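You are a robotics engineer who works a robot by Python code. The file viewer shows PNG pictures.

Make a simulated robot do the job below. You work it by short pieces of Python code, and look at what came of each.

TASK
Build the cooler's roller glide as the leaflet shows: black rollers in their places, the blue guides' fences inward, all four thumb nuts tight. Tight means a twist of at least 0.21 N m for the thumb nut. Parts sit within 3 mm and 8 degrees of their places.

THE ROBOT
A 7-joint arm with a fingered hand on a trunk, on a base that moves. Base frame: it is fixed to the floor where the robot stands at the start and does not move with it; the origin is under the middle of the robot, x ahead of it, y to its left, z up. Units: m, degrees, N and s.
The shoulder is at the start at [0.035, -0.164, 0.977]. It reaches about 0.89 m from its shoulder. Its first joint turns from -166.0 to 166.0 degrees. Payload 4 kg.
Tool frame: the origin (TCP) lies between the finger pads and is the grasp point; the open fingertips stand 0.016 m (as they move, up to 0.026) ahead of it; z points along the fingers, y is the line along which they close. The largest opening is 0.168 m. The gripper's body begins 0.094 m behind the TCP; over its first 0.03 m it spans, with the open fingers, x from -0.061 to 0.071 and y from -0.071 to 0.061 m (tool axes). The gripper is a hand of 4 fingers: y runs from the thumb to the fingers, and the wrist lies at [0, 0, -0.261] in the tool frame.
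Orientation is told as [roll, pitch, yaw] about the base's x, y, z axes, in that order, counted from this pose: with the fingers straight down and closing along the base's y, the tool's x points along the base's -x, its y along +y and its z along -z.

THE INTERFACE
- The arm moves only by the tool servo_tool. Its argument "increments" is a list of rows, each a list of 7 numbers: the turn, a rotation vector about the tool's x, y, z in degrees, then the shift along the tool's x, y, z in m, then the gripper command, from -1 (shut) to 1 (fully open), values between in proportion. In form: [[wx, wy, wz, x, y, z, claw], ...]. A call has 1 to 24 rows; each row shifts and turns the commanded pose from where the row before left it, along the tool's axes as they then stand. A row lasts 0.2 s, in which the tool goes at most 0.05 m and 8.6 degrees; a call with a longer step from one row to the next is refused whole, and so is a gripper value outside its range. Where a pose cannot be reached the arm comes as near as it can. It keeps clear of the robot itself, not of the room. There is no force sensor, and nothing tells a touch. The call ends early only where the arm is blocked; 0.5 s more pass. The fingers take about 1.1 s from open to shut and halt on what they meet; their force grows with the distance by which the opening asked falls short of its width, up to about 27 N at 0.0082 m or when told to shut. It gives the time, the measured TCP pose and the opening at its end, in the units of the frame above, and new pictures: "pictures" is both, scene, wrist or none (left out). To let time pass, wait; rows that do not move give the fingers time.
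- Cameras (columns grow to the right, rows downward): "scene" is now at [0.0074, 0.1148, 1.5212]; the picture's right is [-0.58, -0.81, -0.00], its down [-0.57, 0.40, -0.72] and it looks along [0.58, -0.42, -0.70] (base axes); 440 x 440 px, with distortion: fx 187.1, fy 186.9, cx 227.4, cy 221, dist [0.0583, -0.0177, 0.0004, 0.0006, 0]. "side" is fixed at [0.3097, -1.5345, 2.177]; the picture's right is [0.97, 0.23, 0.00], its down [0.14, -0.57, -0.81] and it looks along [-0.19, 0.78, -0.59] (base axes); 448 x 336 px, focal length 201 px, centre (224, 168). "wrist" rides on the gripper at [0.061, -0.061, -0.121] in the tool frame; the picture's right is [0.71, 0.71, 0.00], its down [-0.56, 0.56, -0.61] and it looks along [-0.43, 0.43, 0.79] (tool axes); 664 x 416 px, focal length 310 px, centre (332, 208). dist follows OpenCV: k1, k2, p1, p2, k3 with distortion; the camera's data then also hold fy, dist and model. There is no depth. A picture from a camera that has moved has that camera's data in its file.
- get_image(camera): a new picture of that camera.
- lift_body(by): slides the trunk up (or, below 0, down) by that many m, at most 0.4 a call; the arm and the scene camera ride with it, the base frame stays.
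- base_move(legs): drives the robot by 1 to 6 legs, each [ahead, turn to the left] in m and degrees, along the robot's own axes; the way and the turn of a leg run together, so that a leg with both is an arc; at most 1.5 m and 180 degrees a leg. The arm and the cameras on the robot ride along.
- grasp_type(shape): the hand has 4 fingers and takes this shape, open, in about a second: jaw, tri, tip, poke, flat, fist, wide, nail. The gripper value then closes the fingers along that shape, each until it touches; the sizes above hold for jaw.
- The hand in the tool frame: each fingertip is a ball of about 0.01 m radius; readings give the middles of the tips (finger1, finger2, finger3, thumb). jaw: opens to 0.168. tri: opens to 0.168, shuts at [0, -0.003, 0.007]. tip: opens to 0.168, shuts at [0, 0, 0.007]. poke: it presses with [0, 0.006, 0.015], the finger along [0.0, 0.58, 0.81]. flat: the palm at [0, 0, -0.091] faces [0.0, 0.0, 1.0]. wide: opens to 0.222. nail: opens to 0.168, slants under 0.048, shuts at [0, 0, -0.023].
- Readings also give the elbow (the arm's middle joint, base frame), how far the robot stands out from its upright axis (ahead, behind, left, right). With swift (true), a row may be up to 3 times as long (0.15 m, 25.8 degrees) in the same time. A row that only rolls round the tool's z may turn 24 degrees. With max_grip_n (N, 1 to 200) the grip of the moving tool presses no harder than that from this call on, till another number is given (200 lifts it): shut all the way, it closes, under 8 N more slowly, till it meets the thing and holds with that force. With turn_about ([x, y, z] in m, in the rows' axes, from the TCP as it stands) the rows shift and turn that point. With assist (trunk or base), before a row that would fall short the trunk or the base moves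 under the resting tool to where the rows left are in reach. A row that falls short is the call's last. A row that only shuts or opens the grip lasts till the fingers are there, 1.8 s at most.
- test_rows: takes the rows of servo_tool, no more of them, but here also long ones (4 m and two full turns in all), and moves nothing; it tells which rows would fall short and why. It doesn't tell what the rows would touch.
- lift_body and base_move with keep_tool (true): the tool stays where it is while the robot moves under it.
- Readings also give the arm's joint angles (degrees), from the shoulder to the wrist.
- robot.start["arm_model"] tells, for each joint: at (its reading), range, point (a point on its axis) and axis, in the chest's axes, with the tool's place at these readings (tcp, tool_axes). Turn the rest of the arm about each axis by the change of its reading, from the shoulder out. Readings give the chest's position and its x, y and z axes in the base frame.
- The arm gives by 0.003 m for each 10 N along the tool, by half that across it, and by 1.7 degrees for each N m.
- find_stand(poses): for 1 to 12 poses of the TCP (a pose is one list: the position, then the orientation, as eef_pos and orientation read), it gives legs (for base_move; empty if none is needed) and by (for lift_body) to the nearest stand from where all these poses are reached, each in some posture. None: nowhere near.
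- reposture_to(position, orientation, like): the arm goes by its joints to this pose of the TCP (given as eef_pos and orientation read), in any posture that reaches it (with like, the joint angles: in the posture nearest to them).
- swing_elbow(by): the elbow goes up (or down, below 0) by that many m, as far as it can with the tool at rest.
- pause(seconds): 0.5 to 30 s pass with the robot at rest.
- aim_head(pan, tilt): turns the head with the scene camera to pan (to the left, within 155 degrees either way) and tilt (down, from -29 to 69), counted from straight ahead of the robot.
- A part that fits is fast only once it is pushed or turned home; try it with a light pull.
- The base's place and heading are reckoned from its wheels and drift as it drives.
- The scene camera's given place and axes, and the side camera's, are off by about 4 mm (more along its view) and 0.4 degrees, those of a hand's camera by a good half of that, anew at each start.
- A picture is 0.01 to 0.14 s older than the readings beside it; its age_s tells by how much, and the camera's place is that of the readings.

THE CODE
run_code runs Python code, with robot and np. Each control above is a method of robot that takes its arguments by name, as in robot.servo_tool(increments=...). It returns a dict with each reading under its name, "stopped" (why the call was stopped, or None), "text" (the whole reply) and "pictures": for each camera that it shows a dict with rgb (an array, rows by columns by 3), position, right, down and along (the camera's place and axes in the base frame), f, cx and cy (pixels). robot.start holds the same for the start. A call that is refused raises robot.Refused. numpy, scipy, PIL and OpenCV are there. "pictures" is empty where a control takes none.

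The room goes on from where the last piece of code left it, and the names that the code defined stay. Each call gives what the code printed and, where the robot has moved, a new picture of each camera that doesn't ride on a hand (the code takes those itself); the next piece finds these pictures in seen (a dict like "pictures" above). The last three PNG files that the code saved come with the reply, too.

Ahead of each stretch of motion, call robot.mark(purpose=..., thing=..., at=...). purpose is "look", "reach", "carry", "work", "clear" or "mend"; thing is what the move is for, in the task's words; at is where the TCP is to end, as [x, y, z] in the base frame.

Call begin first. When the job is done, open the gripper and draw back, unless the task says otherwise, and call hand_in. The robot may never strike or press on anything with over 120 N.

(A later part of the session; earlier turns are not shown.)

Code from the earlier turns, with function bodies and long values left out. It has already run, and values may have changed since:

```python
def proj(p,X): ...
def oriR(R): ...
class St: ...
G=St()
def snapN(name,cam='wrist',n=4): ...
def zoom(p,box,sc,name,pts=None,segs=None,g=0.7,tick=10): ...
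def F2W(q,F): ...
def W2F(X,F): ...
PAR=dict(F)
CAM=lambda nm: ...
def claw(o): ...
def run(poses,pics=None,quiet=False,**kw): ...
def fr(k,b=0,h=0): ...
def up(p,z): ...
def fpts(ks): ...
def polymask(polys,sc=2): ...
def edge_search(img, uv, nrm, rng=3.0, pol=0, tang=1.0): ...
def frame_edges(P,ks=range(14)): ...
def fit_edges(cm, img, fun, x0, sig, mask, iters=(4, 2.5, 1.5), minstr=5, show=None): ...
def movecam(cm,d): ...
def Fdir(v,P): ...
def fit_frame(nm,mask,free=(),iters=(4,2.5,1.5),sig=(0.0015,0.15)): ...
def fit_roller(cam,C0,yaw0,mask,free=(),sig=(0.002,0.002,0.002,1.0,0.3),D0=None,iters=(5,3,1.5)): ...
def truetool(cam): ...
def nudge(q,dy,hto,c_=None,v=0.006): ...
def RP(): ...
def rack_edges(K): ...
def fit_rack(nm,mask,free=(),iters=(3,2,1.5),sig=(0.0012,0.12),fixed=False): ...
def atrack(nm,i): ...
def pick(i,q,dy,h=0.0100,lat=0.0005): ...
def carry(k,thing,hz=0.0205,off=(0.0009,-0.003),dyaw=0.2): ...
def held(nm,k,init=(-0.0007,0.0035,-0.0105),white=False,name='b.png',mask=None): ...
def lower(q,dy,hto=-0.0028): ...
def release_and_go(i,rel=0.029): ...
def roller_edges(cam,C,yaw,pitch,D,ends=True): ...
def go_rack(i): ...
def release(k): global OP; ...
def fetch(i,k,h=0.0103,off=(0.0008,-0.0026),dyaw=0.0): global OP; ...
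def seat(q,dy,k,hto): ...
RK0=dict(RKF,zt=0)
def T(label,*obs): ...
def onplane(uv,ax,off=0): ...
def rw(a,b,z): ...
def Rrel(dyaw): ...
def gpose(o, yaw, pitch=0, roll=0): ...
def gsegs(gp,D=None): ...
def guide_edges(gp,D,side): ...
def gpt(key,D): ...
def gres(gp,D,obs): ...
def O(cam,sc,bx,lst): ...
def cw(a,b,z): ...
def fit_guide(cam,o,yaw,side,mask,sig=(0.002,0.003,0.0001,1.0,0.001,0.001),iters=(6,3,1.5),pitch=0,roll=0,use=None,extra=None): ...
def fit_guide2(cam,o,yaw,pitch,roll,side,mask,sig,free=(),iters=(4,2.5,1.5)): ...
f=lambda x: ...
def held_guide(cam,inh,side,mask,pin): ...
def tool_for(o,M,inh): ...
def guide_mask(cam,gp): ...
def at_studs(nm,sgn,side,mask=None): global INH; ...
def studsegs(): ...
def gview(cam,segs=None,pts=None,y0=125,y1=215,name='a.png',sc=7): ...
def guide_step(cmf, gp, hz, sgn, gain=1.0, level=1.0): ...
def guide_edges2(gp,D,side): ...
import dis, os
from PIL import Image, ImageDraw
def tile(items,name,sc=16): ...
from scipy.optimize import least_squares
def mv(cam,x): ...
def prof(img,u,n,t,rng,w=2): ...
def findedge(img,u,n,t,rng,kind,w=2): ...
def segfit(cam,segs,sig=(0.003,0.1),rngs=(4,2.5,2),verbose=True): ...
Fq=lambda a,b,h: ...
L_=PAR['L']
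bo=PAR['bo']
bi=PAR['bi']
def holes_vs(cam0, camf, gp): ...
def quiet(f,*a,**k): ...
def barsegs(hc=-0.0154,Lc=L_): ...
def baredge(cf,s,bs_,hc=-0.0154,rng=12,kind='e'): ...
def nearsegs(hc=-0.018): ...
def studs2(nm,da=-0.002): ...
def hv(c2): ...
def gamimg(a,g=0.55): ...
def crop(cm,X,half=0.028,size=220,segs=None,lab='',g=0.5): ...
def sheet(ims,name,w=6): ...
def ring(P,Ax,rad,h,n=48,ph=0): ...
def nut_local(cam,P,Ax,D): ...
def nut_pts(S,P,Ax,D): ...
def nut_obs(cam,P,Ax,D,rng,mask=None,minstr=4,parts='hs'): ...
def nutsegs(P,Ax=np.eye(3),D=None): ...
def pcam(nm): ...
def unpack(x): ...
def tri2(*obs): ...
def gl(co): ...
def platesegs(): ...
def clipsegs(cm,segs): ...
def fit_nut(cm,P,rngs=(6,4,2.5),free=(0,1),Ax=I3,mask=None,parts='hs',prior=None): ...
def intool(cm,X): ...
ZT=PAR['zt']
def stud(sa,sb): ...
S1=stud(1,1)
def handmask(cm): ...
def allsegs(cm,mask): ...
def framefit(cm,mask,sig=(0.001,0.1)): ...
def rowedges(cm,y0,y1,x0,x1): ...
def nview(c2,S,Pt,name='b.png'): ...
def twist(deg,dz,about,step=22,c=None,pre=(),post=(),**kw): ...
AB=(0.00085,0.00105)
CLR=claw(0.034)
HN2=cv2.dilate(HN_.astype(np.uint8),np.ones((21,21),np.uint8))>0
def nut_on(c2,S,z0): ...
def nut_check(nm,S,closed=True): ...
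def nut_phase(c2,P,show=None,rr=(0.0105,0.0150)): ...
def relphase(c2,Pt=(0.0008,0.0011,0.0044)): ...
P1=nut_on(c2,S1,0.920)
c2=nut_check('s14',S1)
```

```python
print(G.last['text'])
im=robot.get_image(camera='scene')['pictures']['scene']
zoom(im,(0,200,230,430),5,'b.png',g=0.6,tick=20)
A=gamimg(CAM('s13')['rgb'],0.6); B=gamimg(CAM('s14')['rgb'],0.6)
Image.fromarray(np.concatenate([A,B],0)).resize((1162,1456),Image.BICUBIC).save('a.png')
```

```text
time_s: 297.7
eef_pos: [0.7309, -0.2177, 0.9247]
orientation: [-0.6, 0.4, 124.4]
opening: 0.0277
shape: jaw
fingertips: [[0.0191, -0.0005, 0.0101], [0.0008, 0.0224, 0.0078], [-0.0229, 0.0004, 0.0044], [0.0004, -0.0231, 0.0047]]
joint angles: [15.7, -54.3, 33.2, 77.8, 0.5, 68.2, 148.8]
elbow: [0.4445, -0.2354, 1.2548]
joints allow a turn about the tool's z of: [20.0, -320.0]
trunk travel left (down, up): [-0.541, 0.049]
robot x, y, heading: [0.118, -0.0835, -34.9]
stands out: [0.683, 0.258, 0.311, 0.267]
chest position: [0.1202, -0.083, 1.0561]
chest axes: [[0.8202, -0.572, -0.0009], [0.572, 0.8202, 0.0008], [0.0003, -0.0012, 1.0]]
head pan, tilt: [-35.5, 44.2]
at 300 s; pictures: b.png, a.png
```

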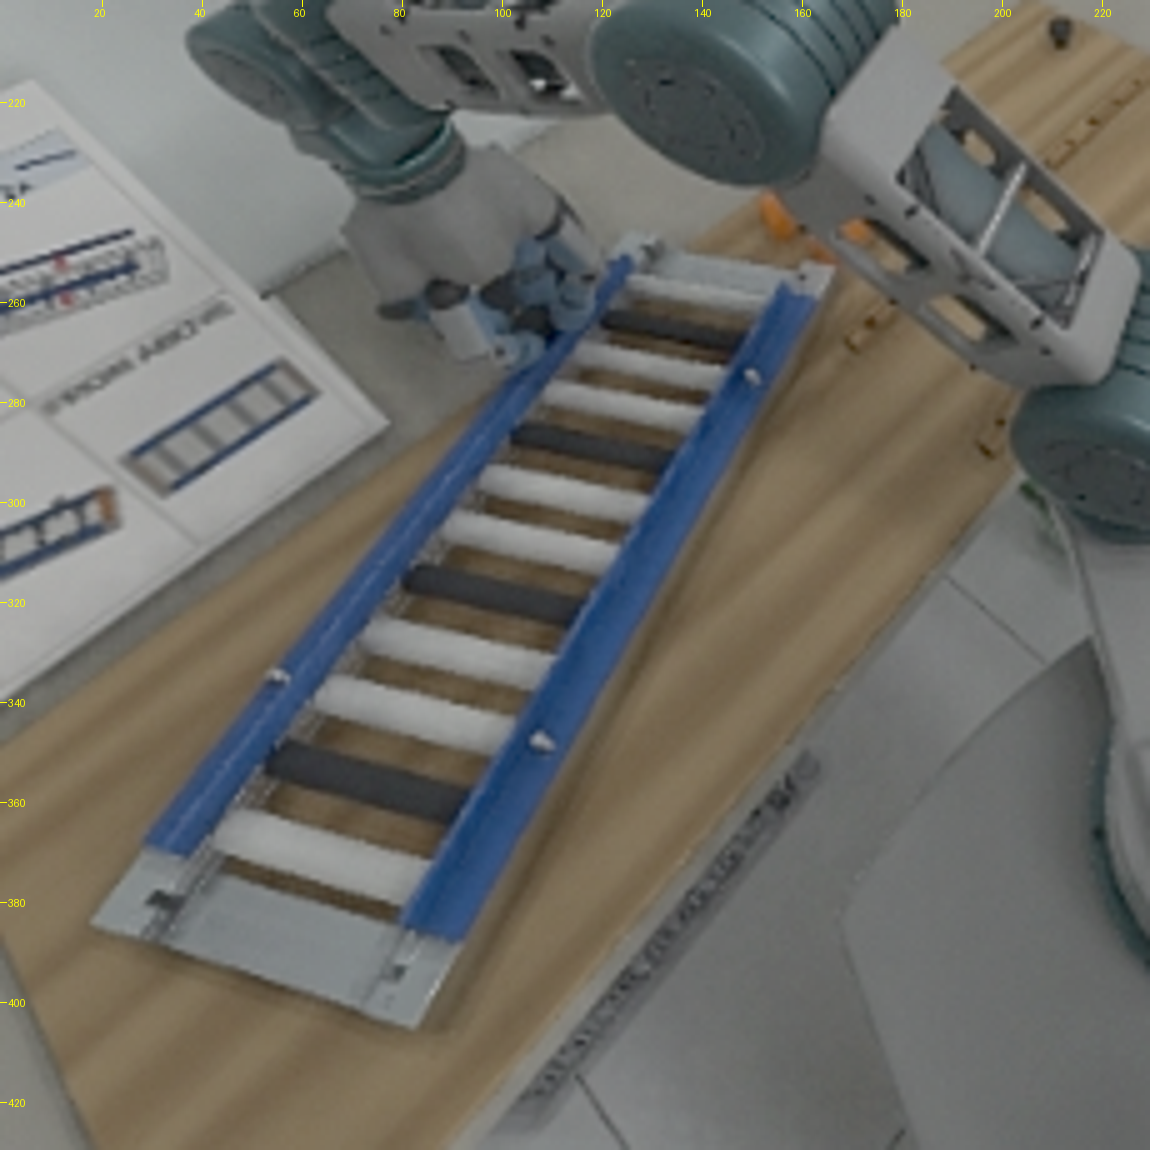

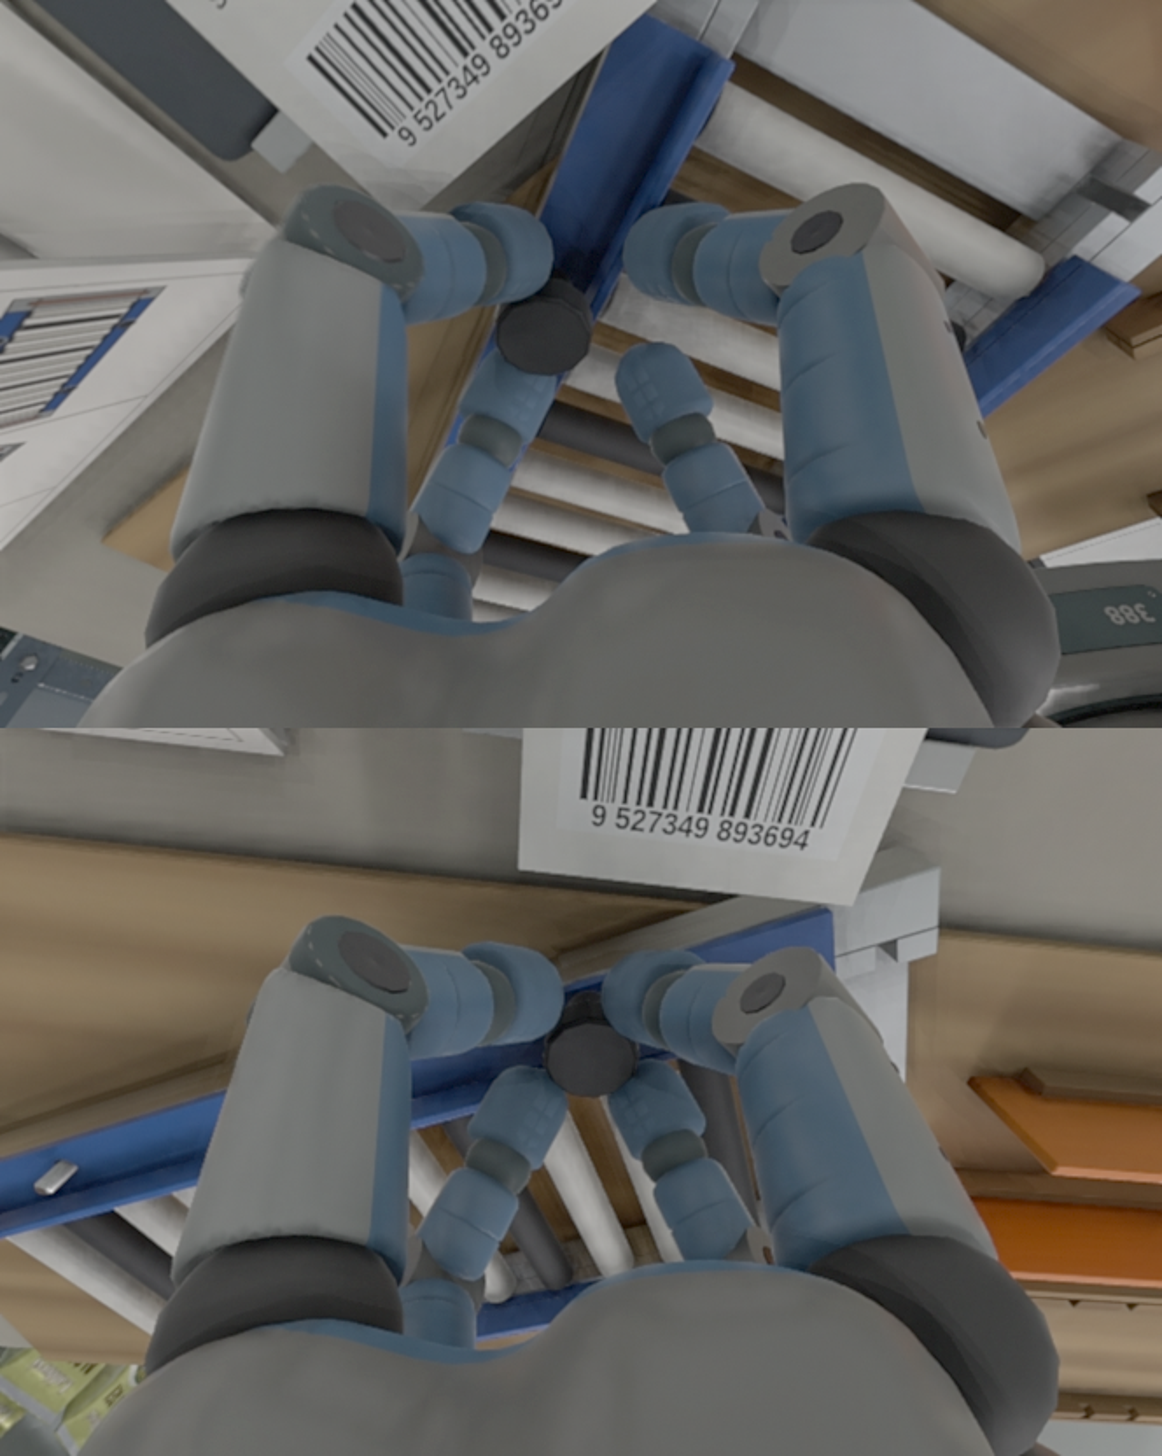

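```python
pm_=np.array(G.last['eef_pos']); tgt=np.r_[pm_[:2]-[0.0012,-0.0002],G.p[2]+0.0016]
robot.mark(purpose='mend',thing='thumb nut',at=[float(v) for v in tgt])
pc=G.p.copy(); Rc=G.R.copy()
r=run([(pc+(tgt-pc)*f,Rc,-1) for f in (0.35,0.7,1.0)])
snapN('s15',n=3); cm=pcam('s15'); print(r['fingertips'],r['chest axes'])
zoom(cm,(0,0,664,416),2,'a.png',segs=clipsegs(cm,platesegs()),g=0.6,tick=50)
```

```text
t 301.7 pos [0.732, -0.22, 0.9257] open 0.0277 err mm [ 2.3 -2.5  1. ] fk [ 2.5 -2.3  1.7] deg [-0.01 -0.4  -0.24] J [17.5, -55.8, 34.7, 75.3, 0.2, 69.6, 148.6] ch [0.1199, -0.0825, 1.0563]  
[[0.0179, -0.0003, 0.0091], [0.0008, 0.0224, 0.0078], [-0.0236, 0.0007, 0.0047], [0.0004, -0.0231, 0.0047]] [[0.8217, -0.5699, -0.0003], [0.5699, 0.8217, 0.0006], [0.0, -0.0006, 1.0]]
at 302 s; pictures: scene, side, a.png
```

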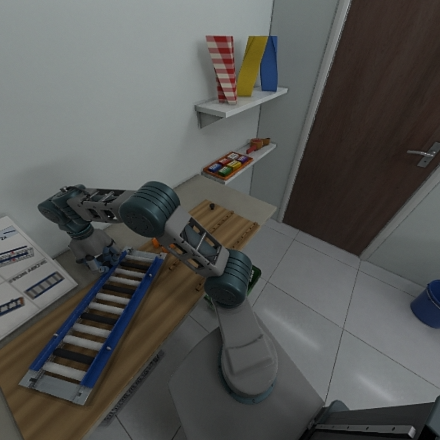

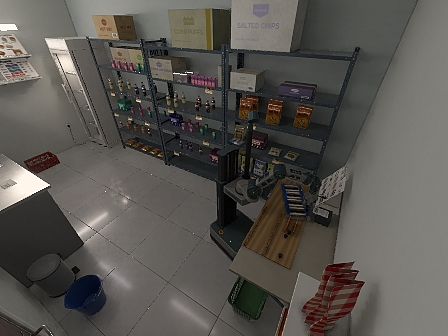

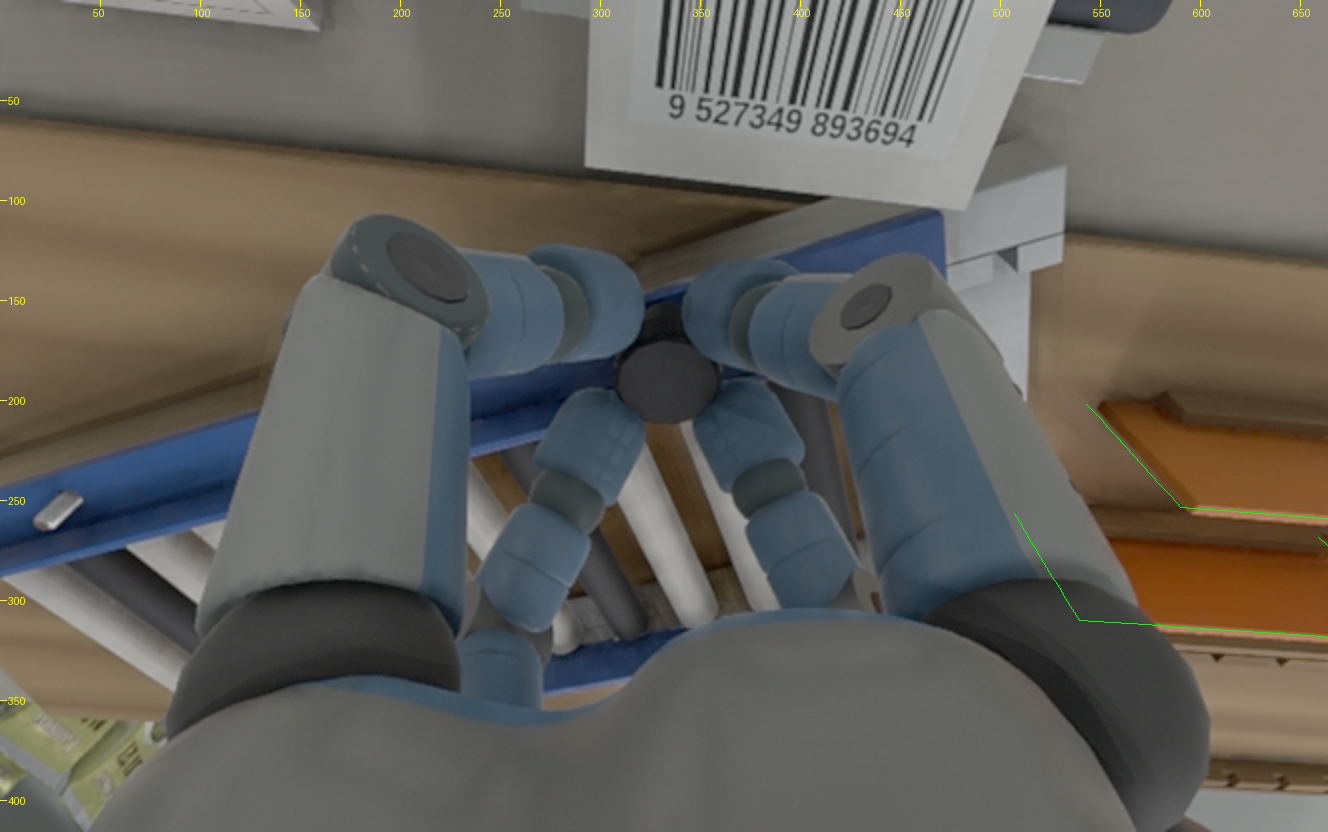

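```python
CW=claw(0.040); pc=G.p.copy()
r=run([(pc+[0.0005,-0.001,0.0005],Rc,CW),(pc+[0.0005,-0.001,0.003],Rc,CW),(pc+[0.0005,-0.001,0.006],Rc,CW)])
snapN('s16',n=3); cm=pcam('s16'); print(r['fingertips'],r['chest axes'])
PAR0=dict(PAR)
def pick_frame(cm,pts):
    """pts: ((a,b,h),(u,v)); gives x,y,th"""
    def rs(x):
        P_=dict(PAR); P_.update(x=x[0],y=x[1],th=x[2])
        return np.concatenate([np.ravel(proj(cm,np.ravel(F2W(np.array(q),P_))[None]))-uv for q,uv in pts])
    s_=least_squares(rs,[PAR['x'],PAR['y'],PAR['th']+20],x_scale=[1e-3,1e-3,0.2]); print(s_.x,np.round(s_.fun,1)); return s_.x
zoom(cm,(0,0,664,416),2,'a.png',segs=clipsegs(cm,platesegs()),g=0.6,tick=50)
zoom(seen['scene'] if False else robot.get_image(camera='scene')['pictures']['scene'],(100,220,200,320),10,'b.png',g=0.6)
```

```text
t 305.4 pos [0.7304, -0.2184, 0.9296] open 0.0403 err mm [ 0.2  0.1 -1.1] fk [ 0.   0.  -0.6] deg [ 0.13 -0.08  0.02] J [17.2, -55.5, 34.4, 74.9, -0.4, 70.6, 148.9] ch [0.119, -0.0832, 1.0556]  
[[0.03, -0.0003, 0.007], [0.0, 0.0297, 0.007], [-0.0293, 0.0002, 0.0067], [-0.0003, -0.0303, 0.0066]] [[0.8216, -0.57, 0.0], [0.57, 0.8216, -0.0001], [0.0001, 0.0001, 1.0]]
at 305 s; pictures: scene, side, a.png, b.png
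```

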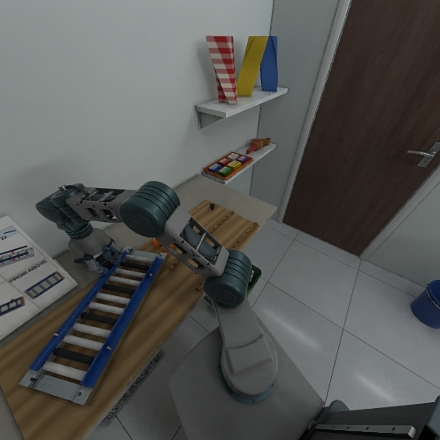

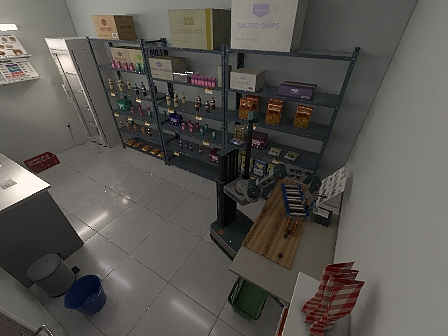

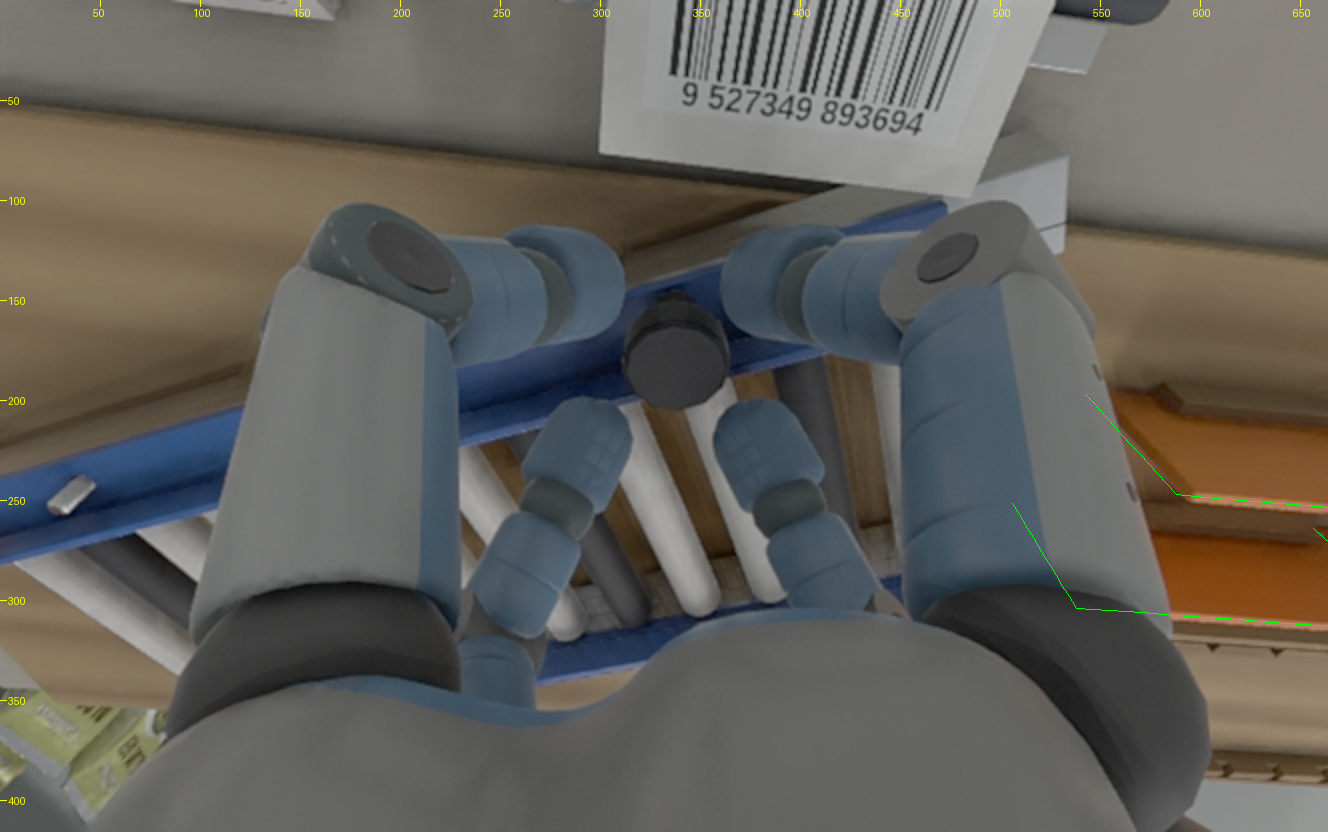

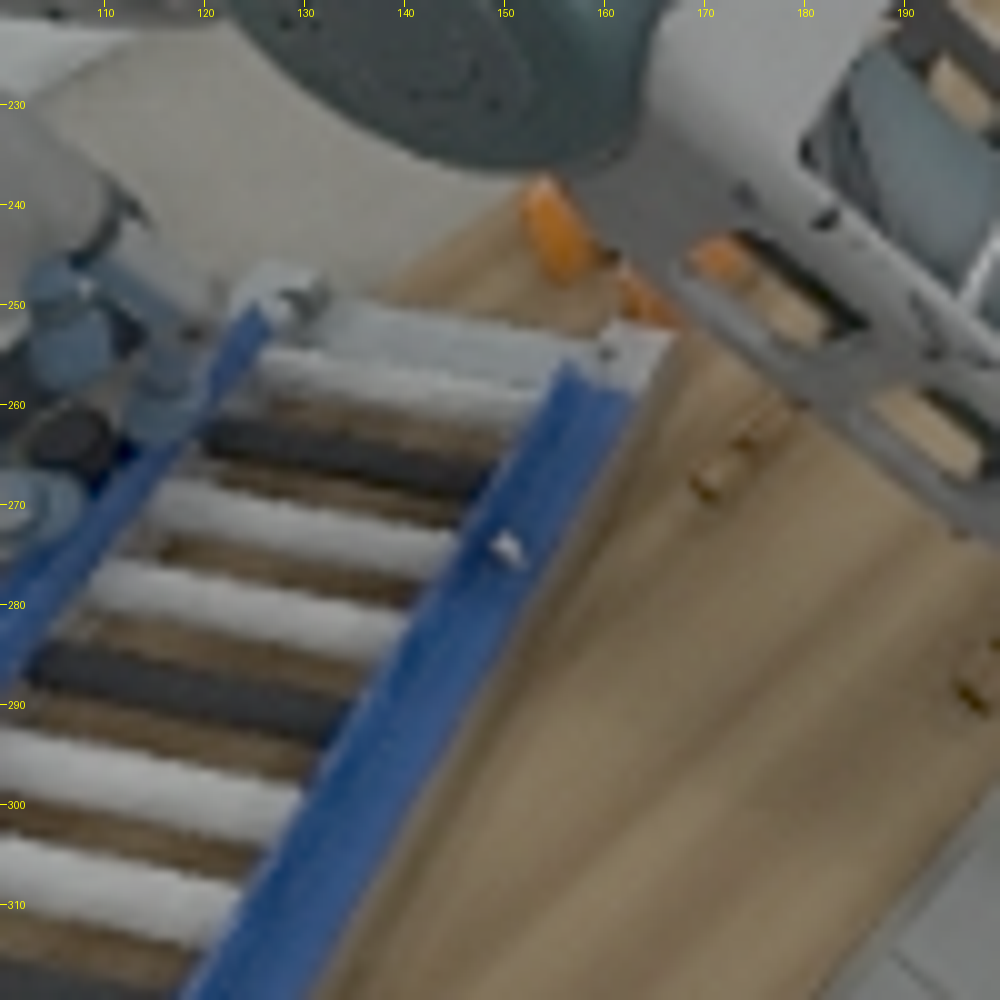

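```python
def setframe(x,y,th): PAR.update(x=x,y=y,th=th)
def guidesegs_far():
    return []
xf=pick_frame(cm,[((-0.1125,0.083,0.018),(29.5,253)),((L_,bo,0),(533.3,78.5)),((L_,bi,0),(531.5,126)),((0.1125,0.083,0.0345),(337.5,183))])
setframe(*xf)
print('turned',xf[2]-PAR0['th'],'centre shift (old frame axes)',np.ravel(W2F(np.r_[xf[:2],ZT],PAR0))*1e3,'stud',np.ravel(W2F(stud(1,1),PAR0))*1e3)
for q in ((L_,-bo,0),(L_,bo,0),(-L_,-bo,0),(-L_,bo,0)): print(np.round(np.ravel(W2F(Fq(*q),RK0))*1e3,1))
def outline():
    return barsegs(-0.018)+studsegs()+[np.array([Fq(-L_,t*bo,0),Fq(L_,t*bo,0)]) for t in(-1,1)]
zoom(cm,(0,0,664,416),2,'a.png',segs=clipsegs(cm,outline()+platesegs()),g=0.6,tick=50)
sc_=robot.get_image(camera='scene')['pictures']['scene']
zoom(sc_,(0,220,200,420),5,'b.png',segs=clipsegs(sc_,outline()+platesegs()),g=0.6,tick=20)
```

```text
[ 0.6313 -0.1194  7.9882] [-2.2  2.3  2.  -1.4  0.3  0.9 -0.7  1.7]
turned 24.33554743956193 centre shift (old frame axes) [ 51.3301 -36.0822   0.    ] stud [119.6316  85.902   18.    ]
[ 20.7 126.3 885.2]
[-55.5 294.8 885.2]
[-384.4  -57.   885.2]
[-460.6  111.5  885.2]
at 305 s; pictures: a.png, b.png
```

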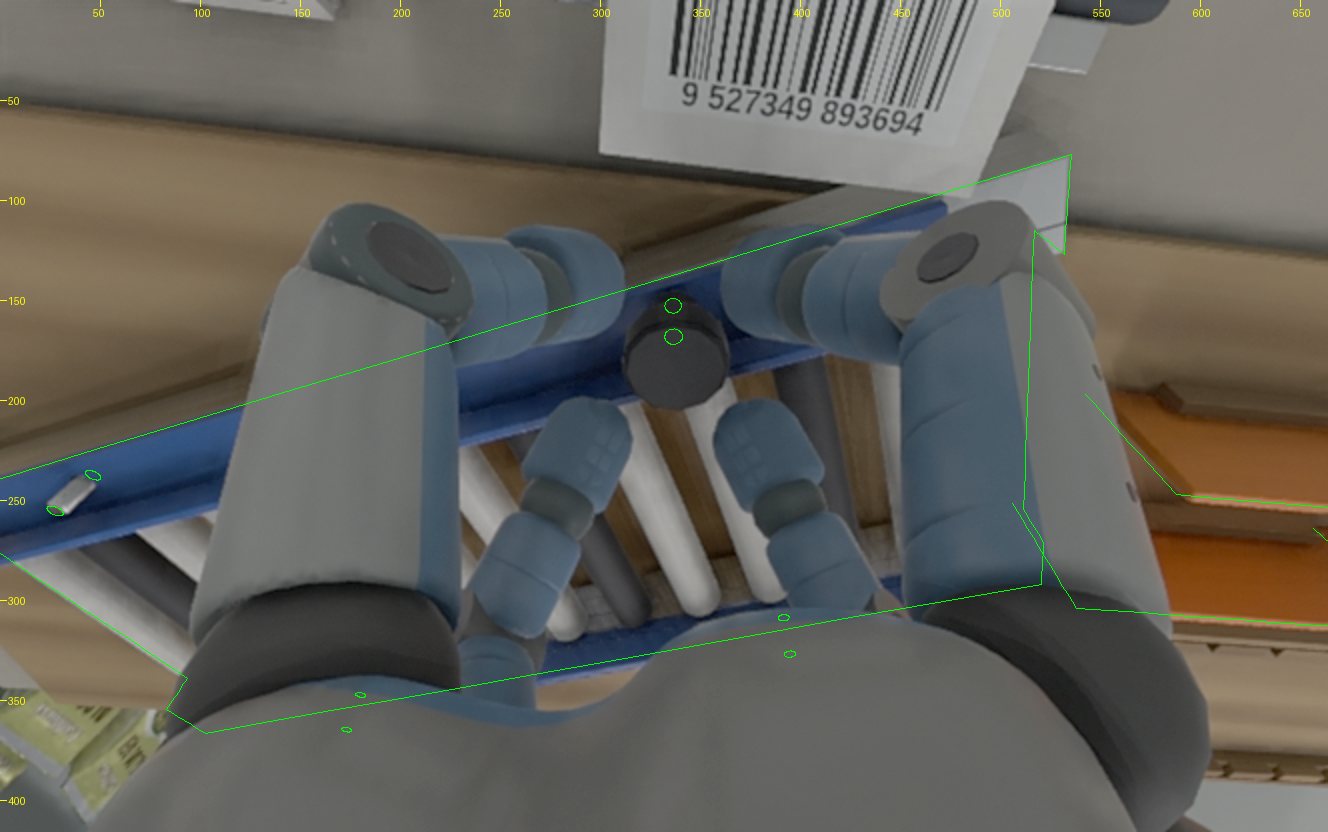

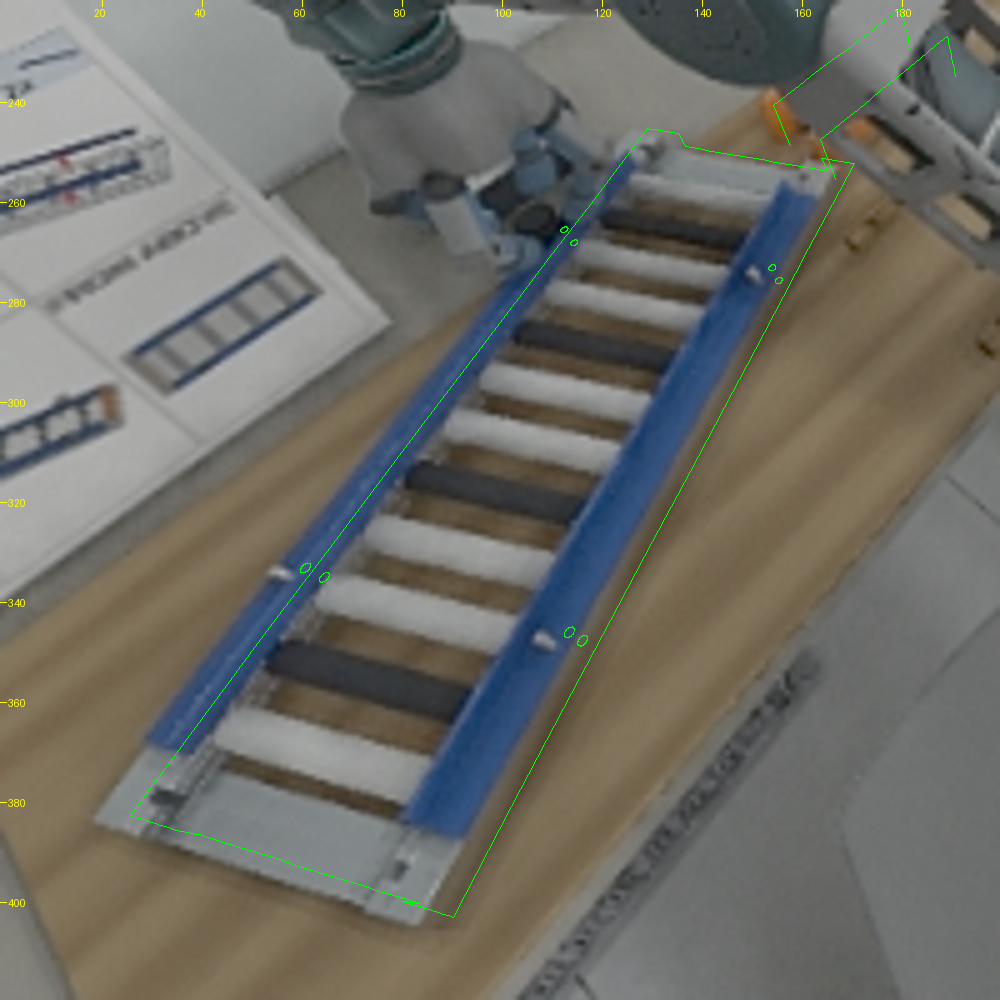

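```python
def nutfit_top(cm,P0):
    P,ob=quiet(fit_nut,cm,P0,free=(0,1),rngs=(5,3,2)); return P,len(ob)
Pn,n_=nutfit_top(cm,np.r_[stud(1,1)[:2],0.9195]); print(np.round(intool(cm,Pn)*1e3,2),n_); w0,h0=relphase(cm,intool(cm,Pn))
AB=tuple(intool(cm,Pn)[:2])
robot.mark(purpose='work',thing='thumb nut',at=[float(v) for v in G.p])
r=twist(-315,0.0,AB,step=24,c=CLR)
snapN('s17',n=3); cm=pcam('s17')
Pn,n_=nutfit_top(cm,Pn); print(np.round(intool(cm,Pn)*1e3,2),n_); w0,h0=relphase(cm,intool(cm,Pn))
c2,Xs=framefit(cm,HN2,sig=(0.002,0.3)); S1=stud(1,1); P1=nut_on(c2,S1,0.920); nview(c2,S1,intool(c2,P1))
zoom(c2,(0,0,664,416),2,'a.png',pts=Xs,segs=clipsegs(c2,outline()+platesegs()),g=0.6,tick=50)
```

```text
[ 0.93  1.49 10.41] 12
  head angle world 25.0  rel hand 20.0  (amp 0.13 n 137) yaw 125.0
t 308.8 pos [0.7316, -0.2195, 0.9317] open 0.0347 err mm [ 0.5 -0.   1. ] fk [ 0.7 -0.1  1.3] deg [-0.13  0.1  -0.18] J [27.7, -67.8, 42.1, 62.2, 0.5, 75.8, -165.0] ch [0.1193, -0.0821, 1.0583]  
[-1.04  4.45 12.26] 16
  head angle world 22.9  rel hand 3.1  (amp 0.13 n 117) yaw 79.8
  frame fit n 10 cam shift [ 0.59  0.19 -1.25] rms px 0.1
  nut gap over flange mm (on axis) 2.1  free fit [ 0.22 -0.41  1.94] n 17  in tool [-0.15  2.92  9.9 ]
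at 309 s; pictures: scene, side, b.png, a.png
```

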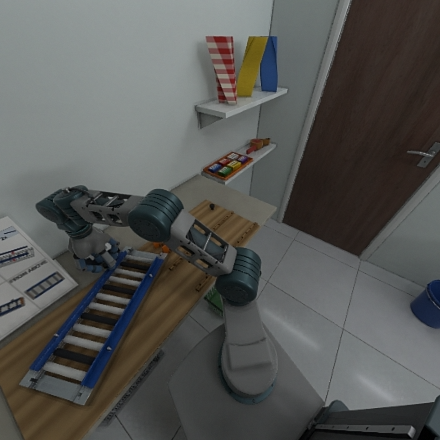

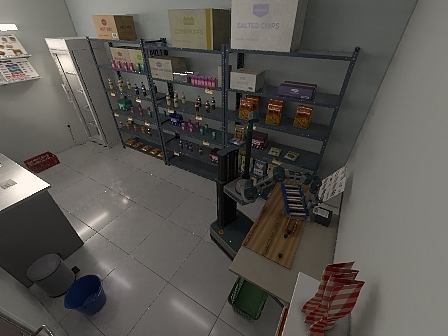

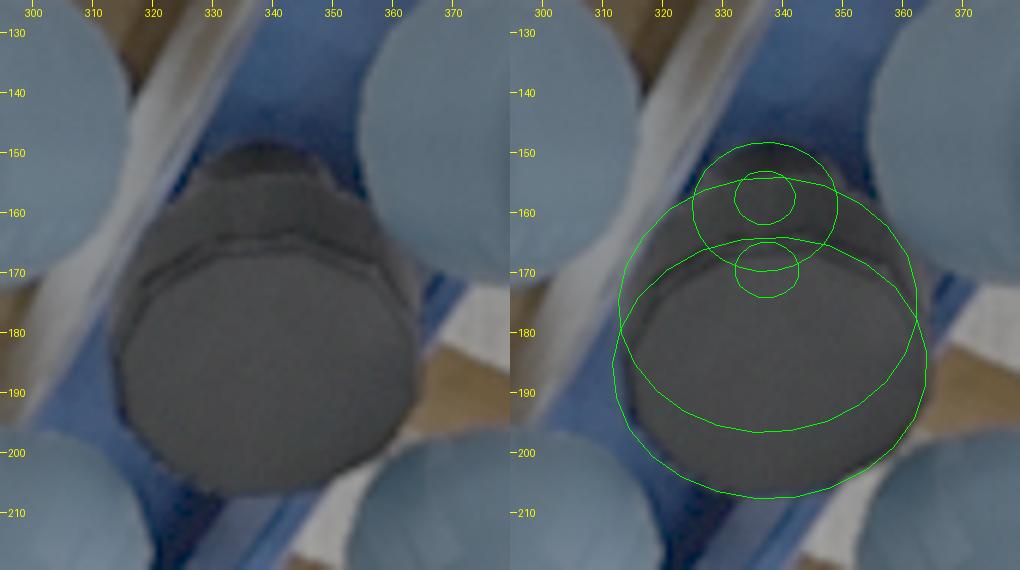

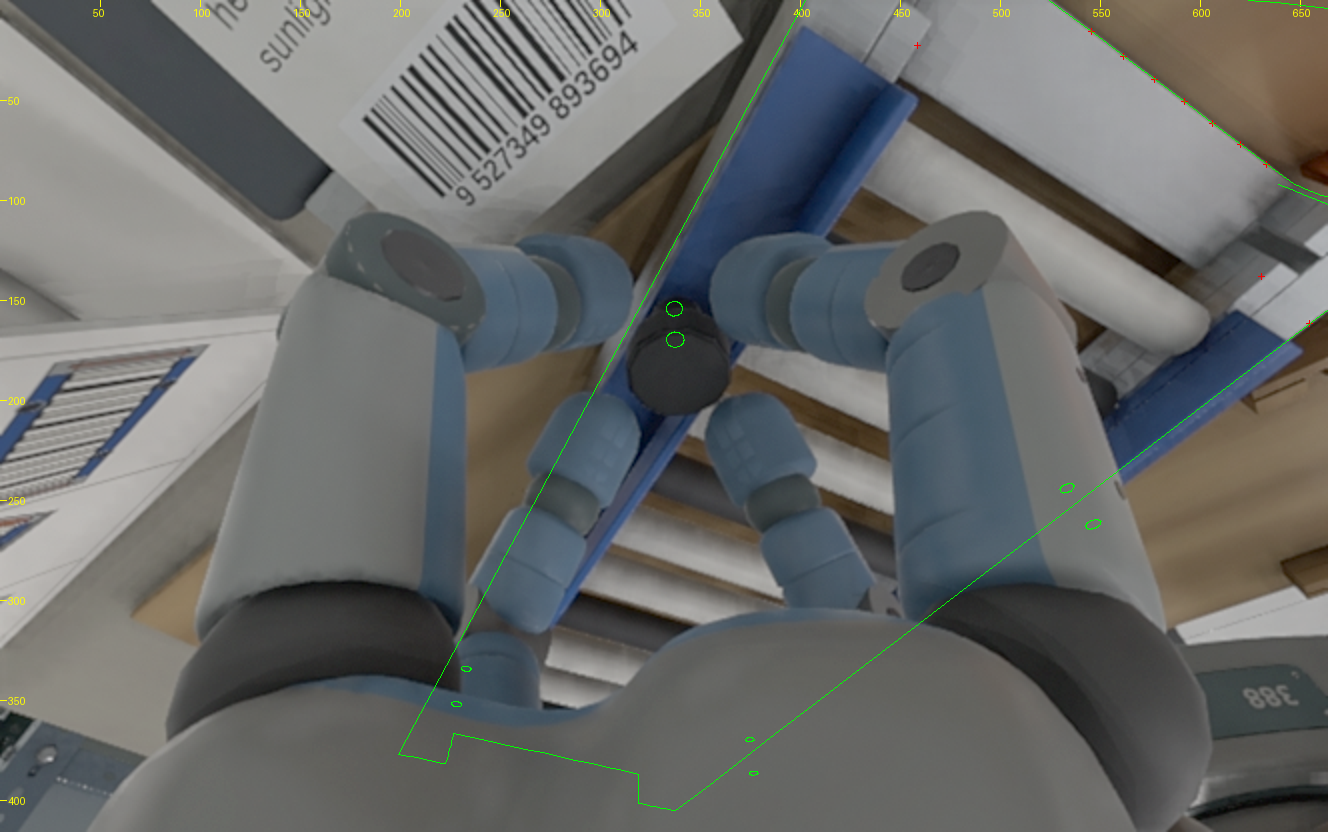

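```python
AB=(0.0008,0.0010)
e=intool(c2,P1)-np.array([AB[0],AB[1],0]); e[2]=0; pg=G.p+G.R@e; pg[2]=0.9248; pc=G.p.copy(); Rc=G.R.copy()
r=run([(np.r_[pg[:2],pc[2]-0.002],Rc,CLR),(pg,Rc,CLR)])
snapN('s18',n=3); cm=pcam('s18')
c2,Xs=framefit(cm,HN2,sig=(0.002,0.3)); P1=nut_on(c2,S1,0.920); nview(c2,S1,intool(c2,P1)); w0,h0=relphase(c2,intool(c2,P1)); print(r['fingertips'])
```

```text
t 309.6 pos [0.7303, -0.2176, 0.9237] open 0.0347 err mm [ 0.9  0.6 -1.1] fk [1.2 0.7 0.2] deg [-0.15  0.1  -0.38] J [28.1, -68.5, 42.4, 63.1, 0.5, 74.6, -164.5] ch [0.1193, -0.082, 1.0583]  
  frame fit n 9 cam shift [ 0.75  0.07 -0.83] rms px 0.04
  nut gap over flange mm (on axis) 2.26  free fit [ 0.21 -0.66  1.44] n 11  in tool [1.16 1.2  2.62]
  head angle world 18.6  rel hand 28.8  (amp 0.12 n 121) yaw 79.8
[[0.0271, -0.0002, 0.0064], [0.0003, 0.0278, 0.0065], [-0.0269, 0.0002, 0.0056], [0.0002, -0.0274, 0.0068]]
at 310 s; pictures: scene, side, b.png
```

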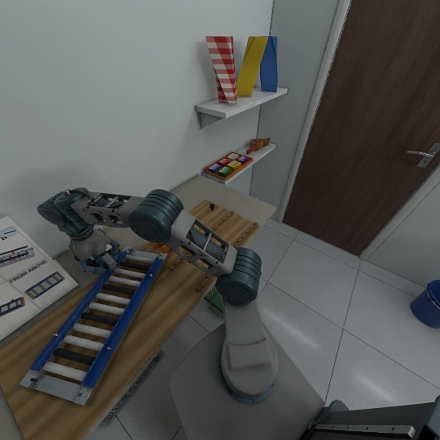

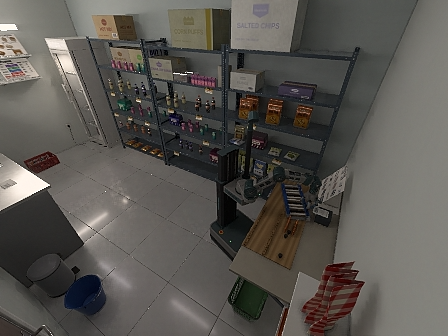

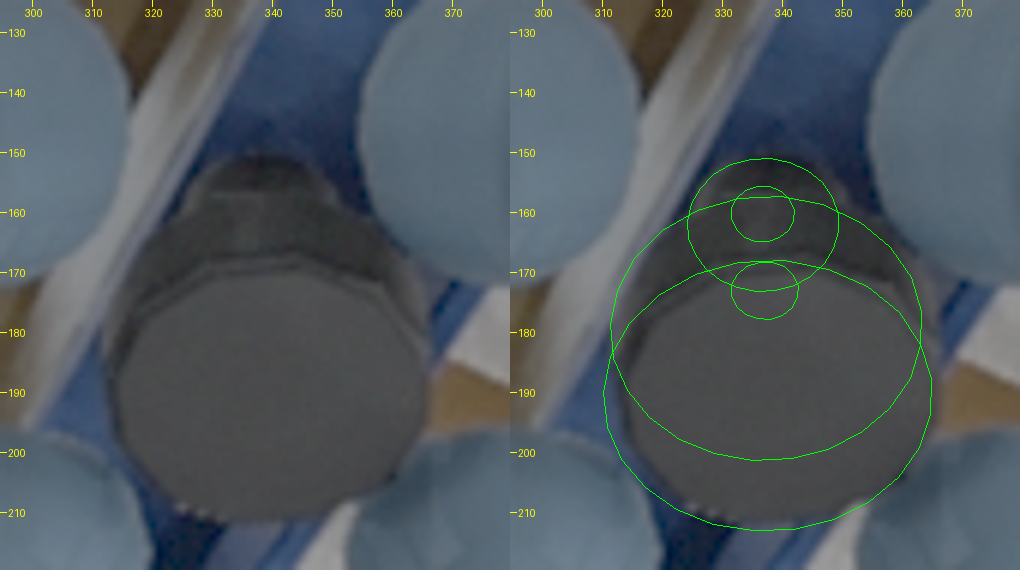

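```python
def frame_shift(nmA,nmB): pass
r=twist(105,0.0,AB,step=22,c=-1,pre=[[0,0,0,0.0007,0.0006,-0.0010,CLR],[0,0,0,0,0,0,-1]],max_grip_n=4)
snapN('s19',n=3); cm=pcam('s19'); print(r['fingertips']); w1_,h1_=relphase(cm)
zoom(cm,(0,0,664,416),2,'a.png',segs=clipsegs(cm,outline()+platesegs()),g=0.6,tick=50); nview(cm,S1,[0.0008,0.0011,0.0044])
```

```text
t 312.2 pos [0.7283, -0.2197, 0.9255] open 0.0226 err mm [ 0.4  0.9 -0.3] fk [ 1.1 -0.2  0.2] deg [-0.06 -0.1  -0.19] J [25.9, -65.6, 39.7, 67.1, 0.2, 73.1, -60.1] ch [0.1198, -0.0825, 1.0563]  
[[0.0218, -0.0001, 0.0072], [0.0003, 0.0215, 0.0066], [-0.021, 0.0003, 0.0075], [0.0003, -0.0199, 0.0064]]
  head angle world 18.9  rel hand 14.1  (amp 0.15 n 85) yaw -25.2
at 312 s; pictures: scene, side, a.png, b.png
```

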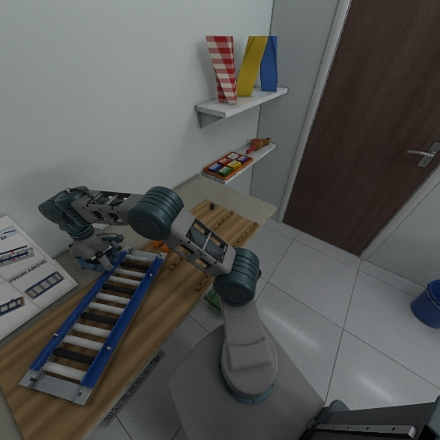

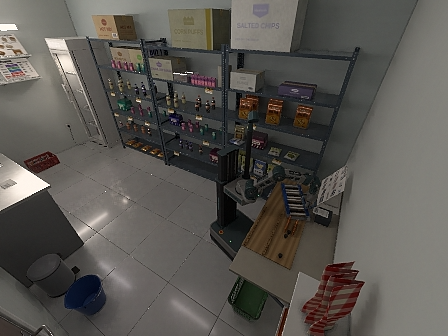

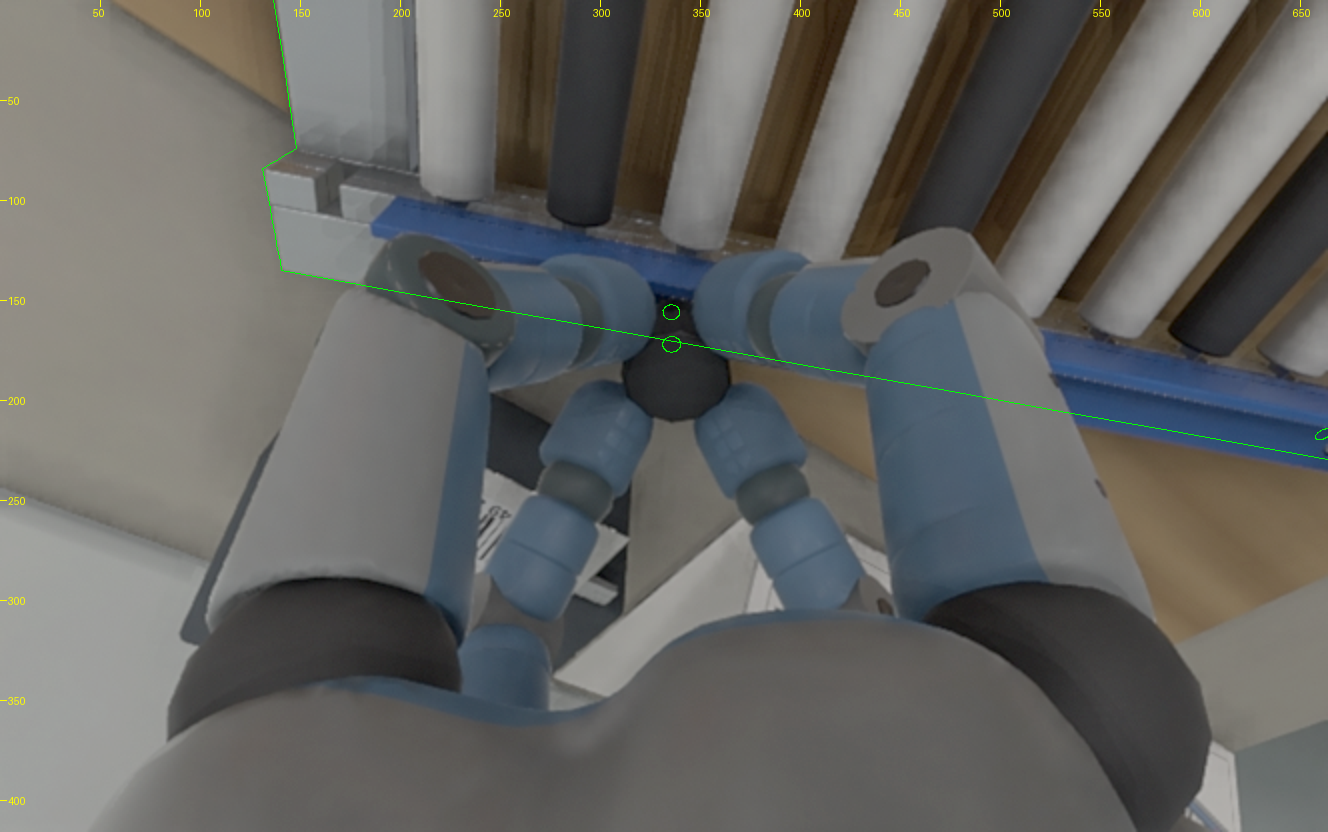

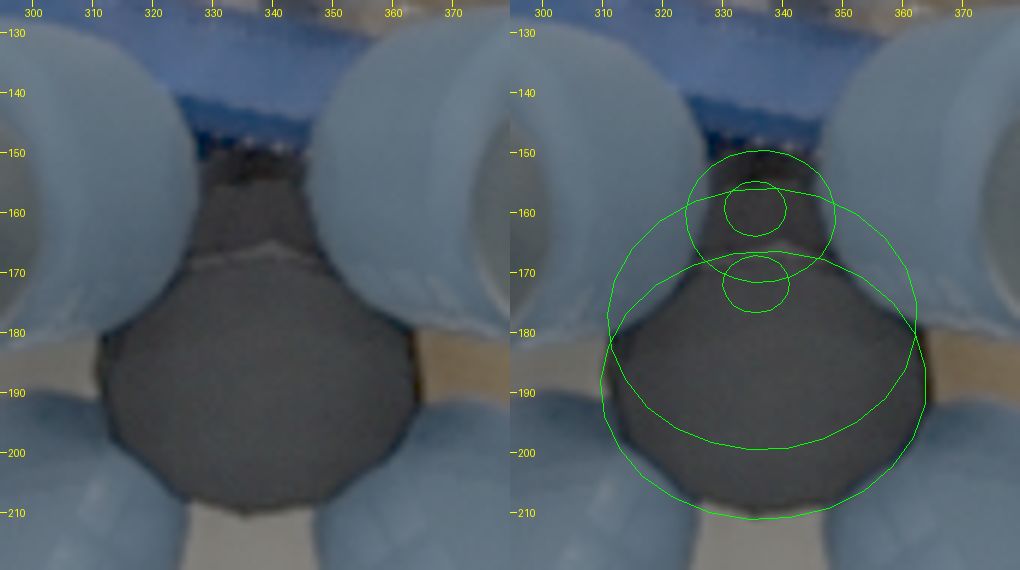

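```python
r=twist(15,0.0,AB,step=4,c=-1,pre=[[0,0,0,0,0,0,-1],[0,0,0,0,0,0,-1]],max_grip_n=15)
snapN('s20',n=4); cm=pcam('s20'); print(r['fingertips']); w1_,h1_=relphase(cm)
def pair(nmA,nmB,name='b.png',box=(285,120,390,225),sc=6):
    ims=[]
    for nm in (nmA,nmB):
        zoom(pcam(nm),box,sc,'t.png',g=0.45); ims.append(np.array(Image.open('t.png')))
    os.remove('t.png'); Image.fromarray(np.concatenate(ims,1)).save(name)
pair('s19','s20')
zoom(cm,(0,0,664,416),2,'a.png',segs=clipsegs(cm,outline()+platesegs()),g=0.6,tick=50)
```

```text
t 314.1 pos [0.728, -0.2196, 0.9251] open 0.0242 err mm [ 0.5  1.1 -0.7] fk [ 1.   0.6 -0.5] deg [-0.19  0.1   0.13] J [24.9, -64.7, 39.1, 68.2, 0.6, 72.8, -45.7] ch [0.1201, -0.0826, 1.0562]  
[[0.0198, 0.0006, 0.0061], [0.0, 0.0213, 0.0053], [-0.0188, 0.0004, 0.0062], [-0.0007, -0.0184, 0.0052]]
  head angle world 19.2  rel hand 29.2  (amp 0.19 n 75) yaw -39.9
at 314 s; pictures: scene, side, b.png, a.png
```

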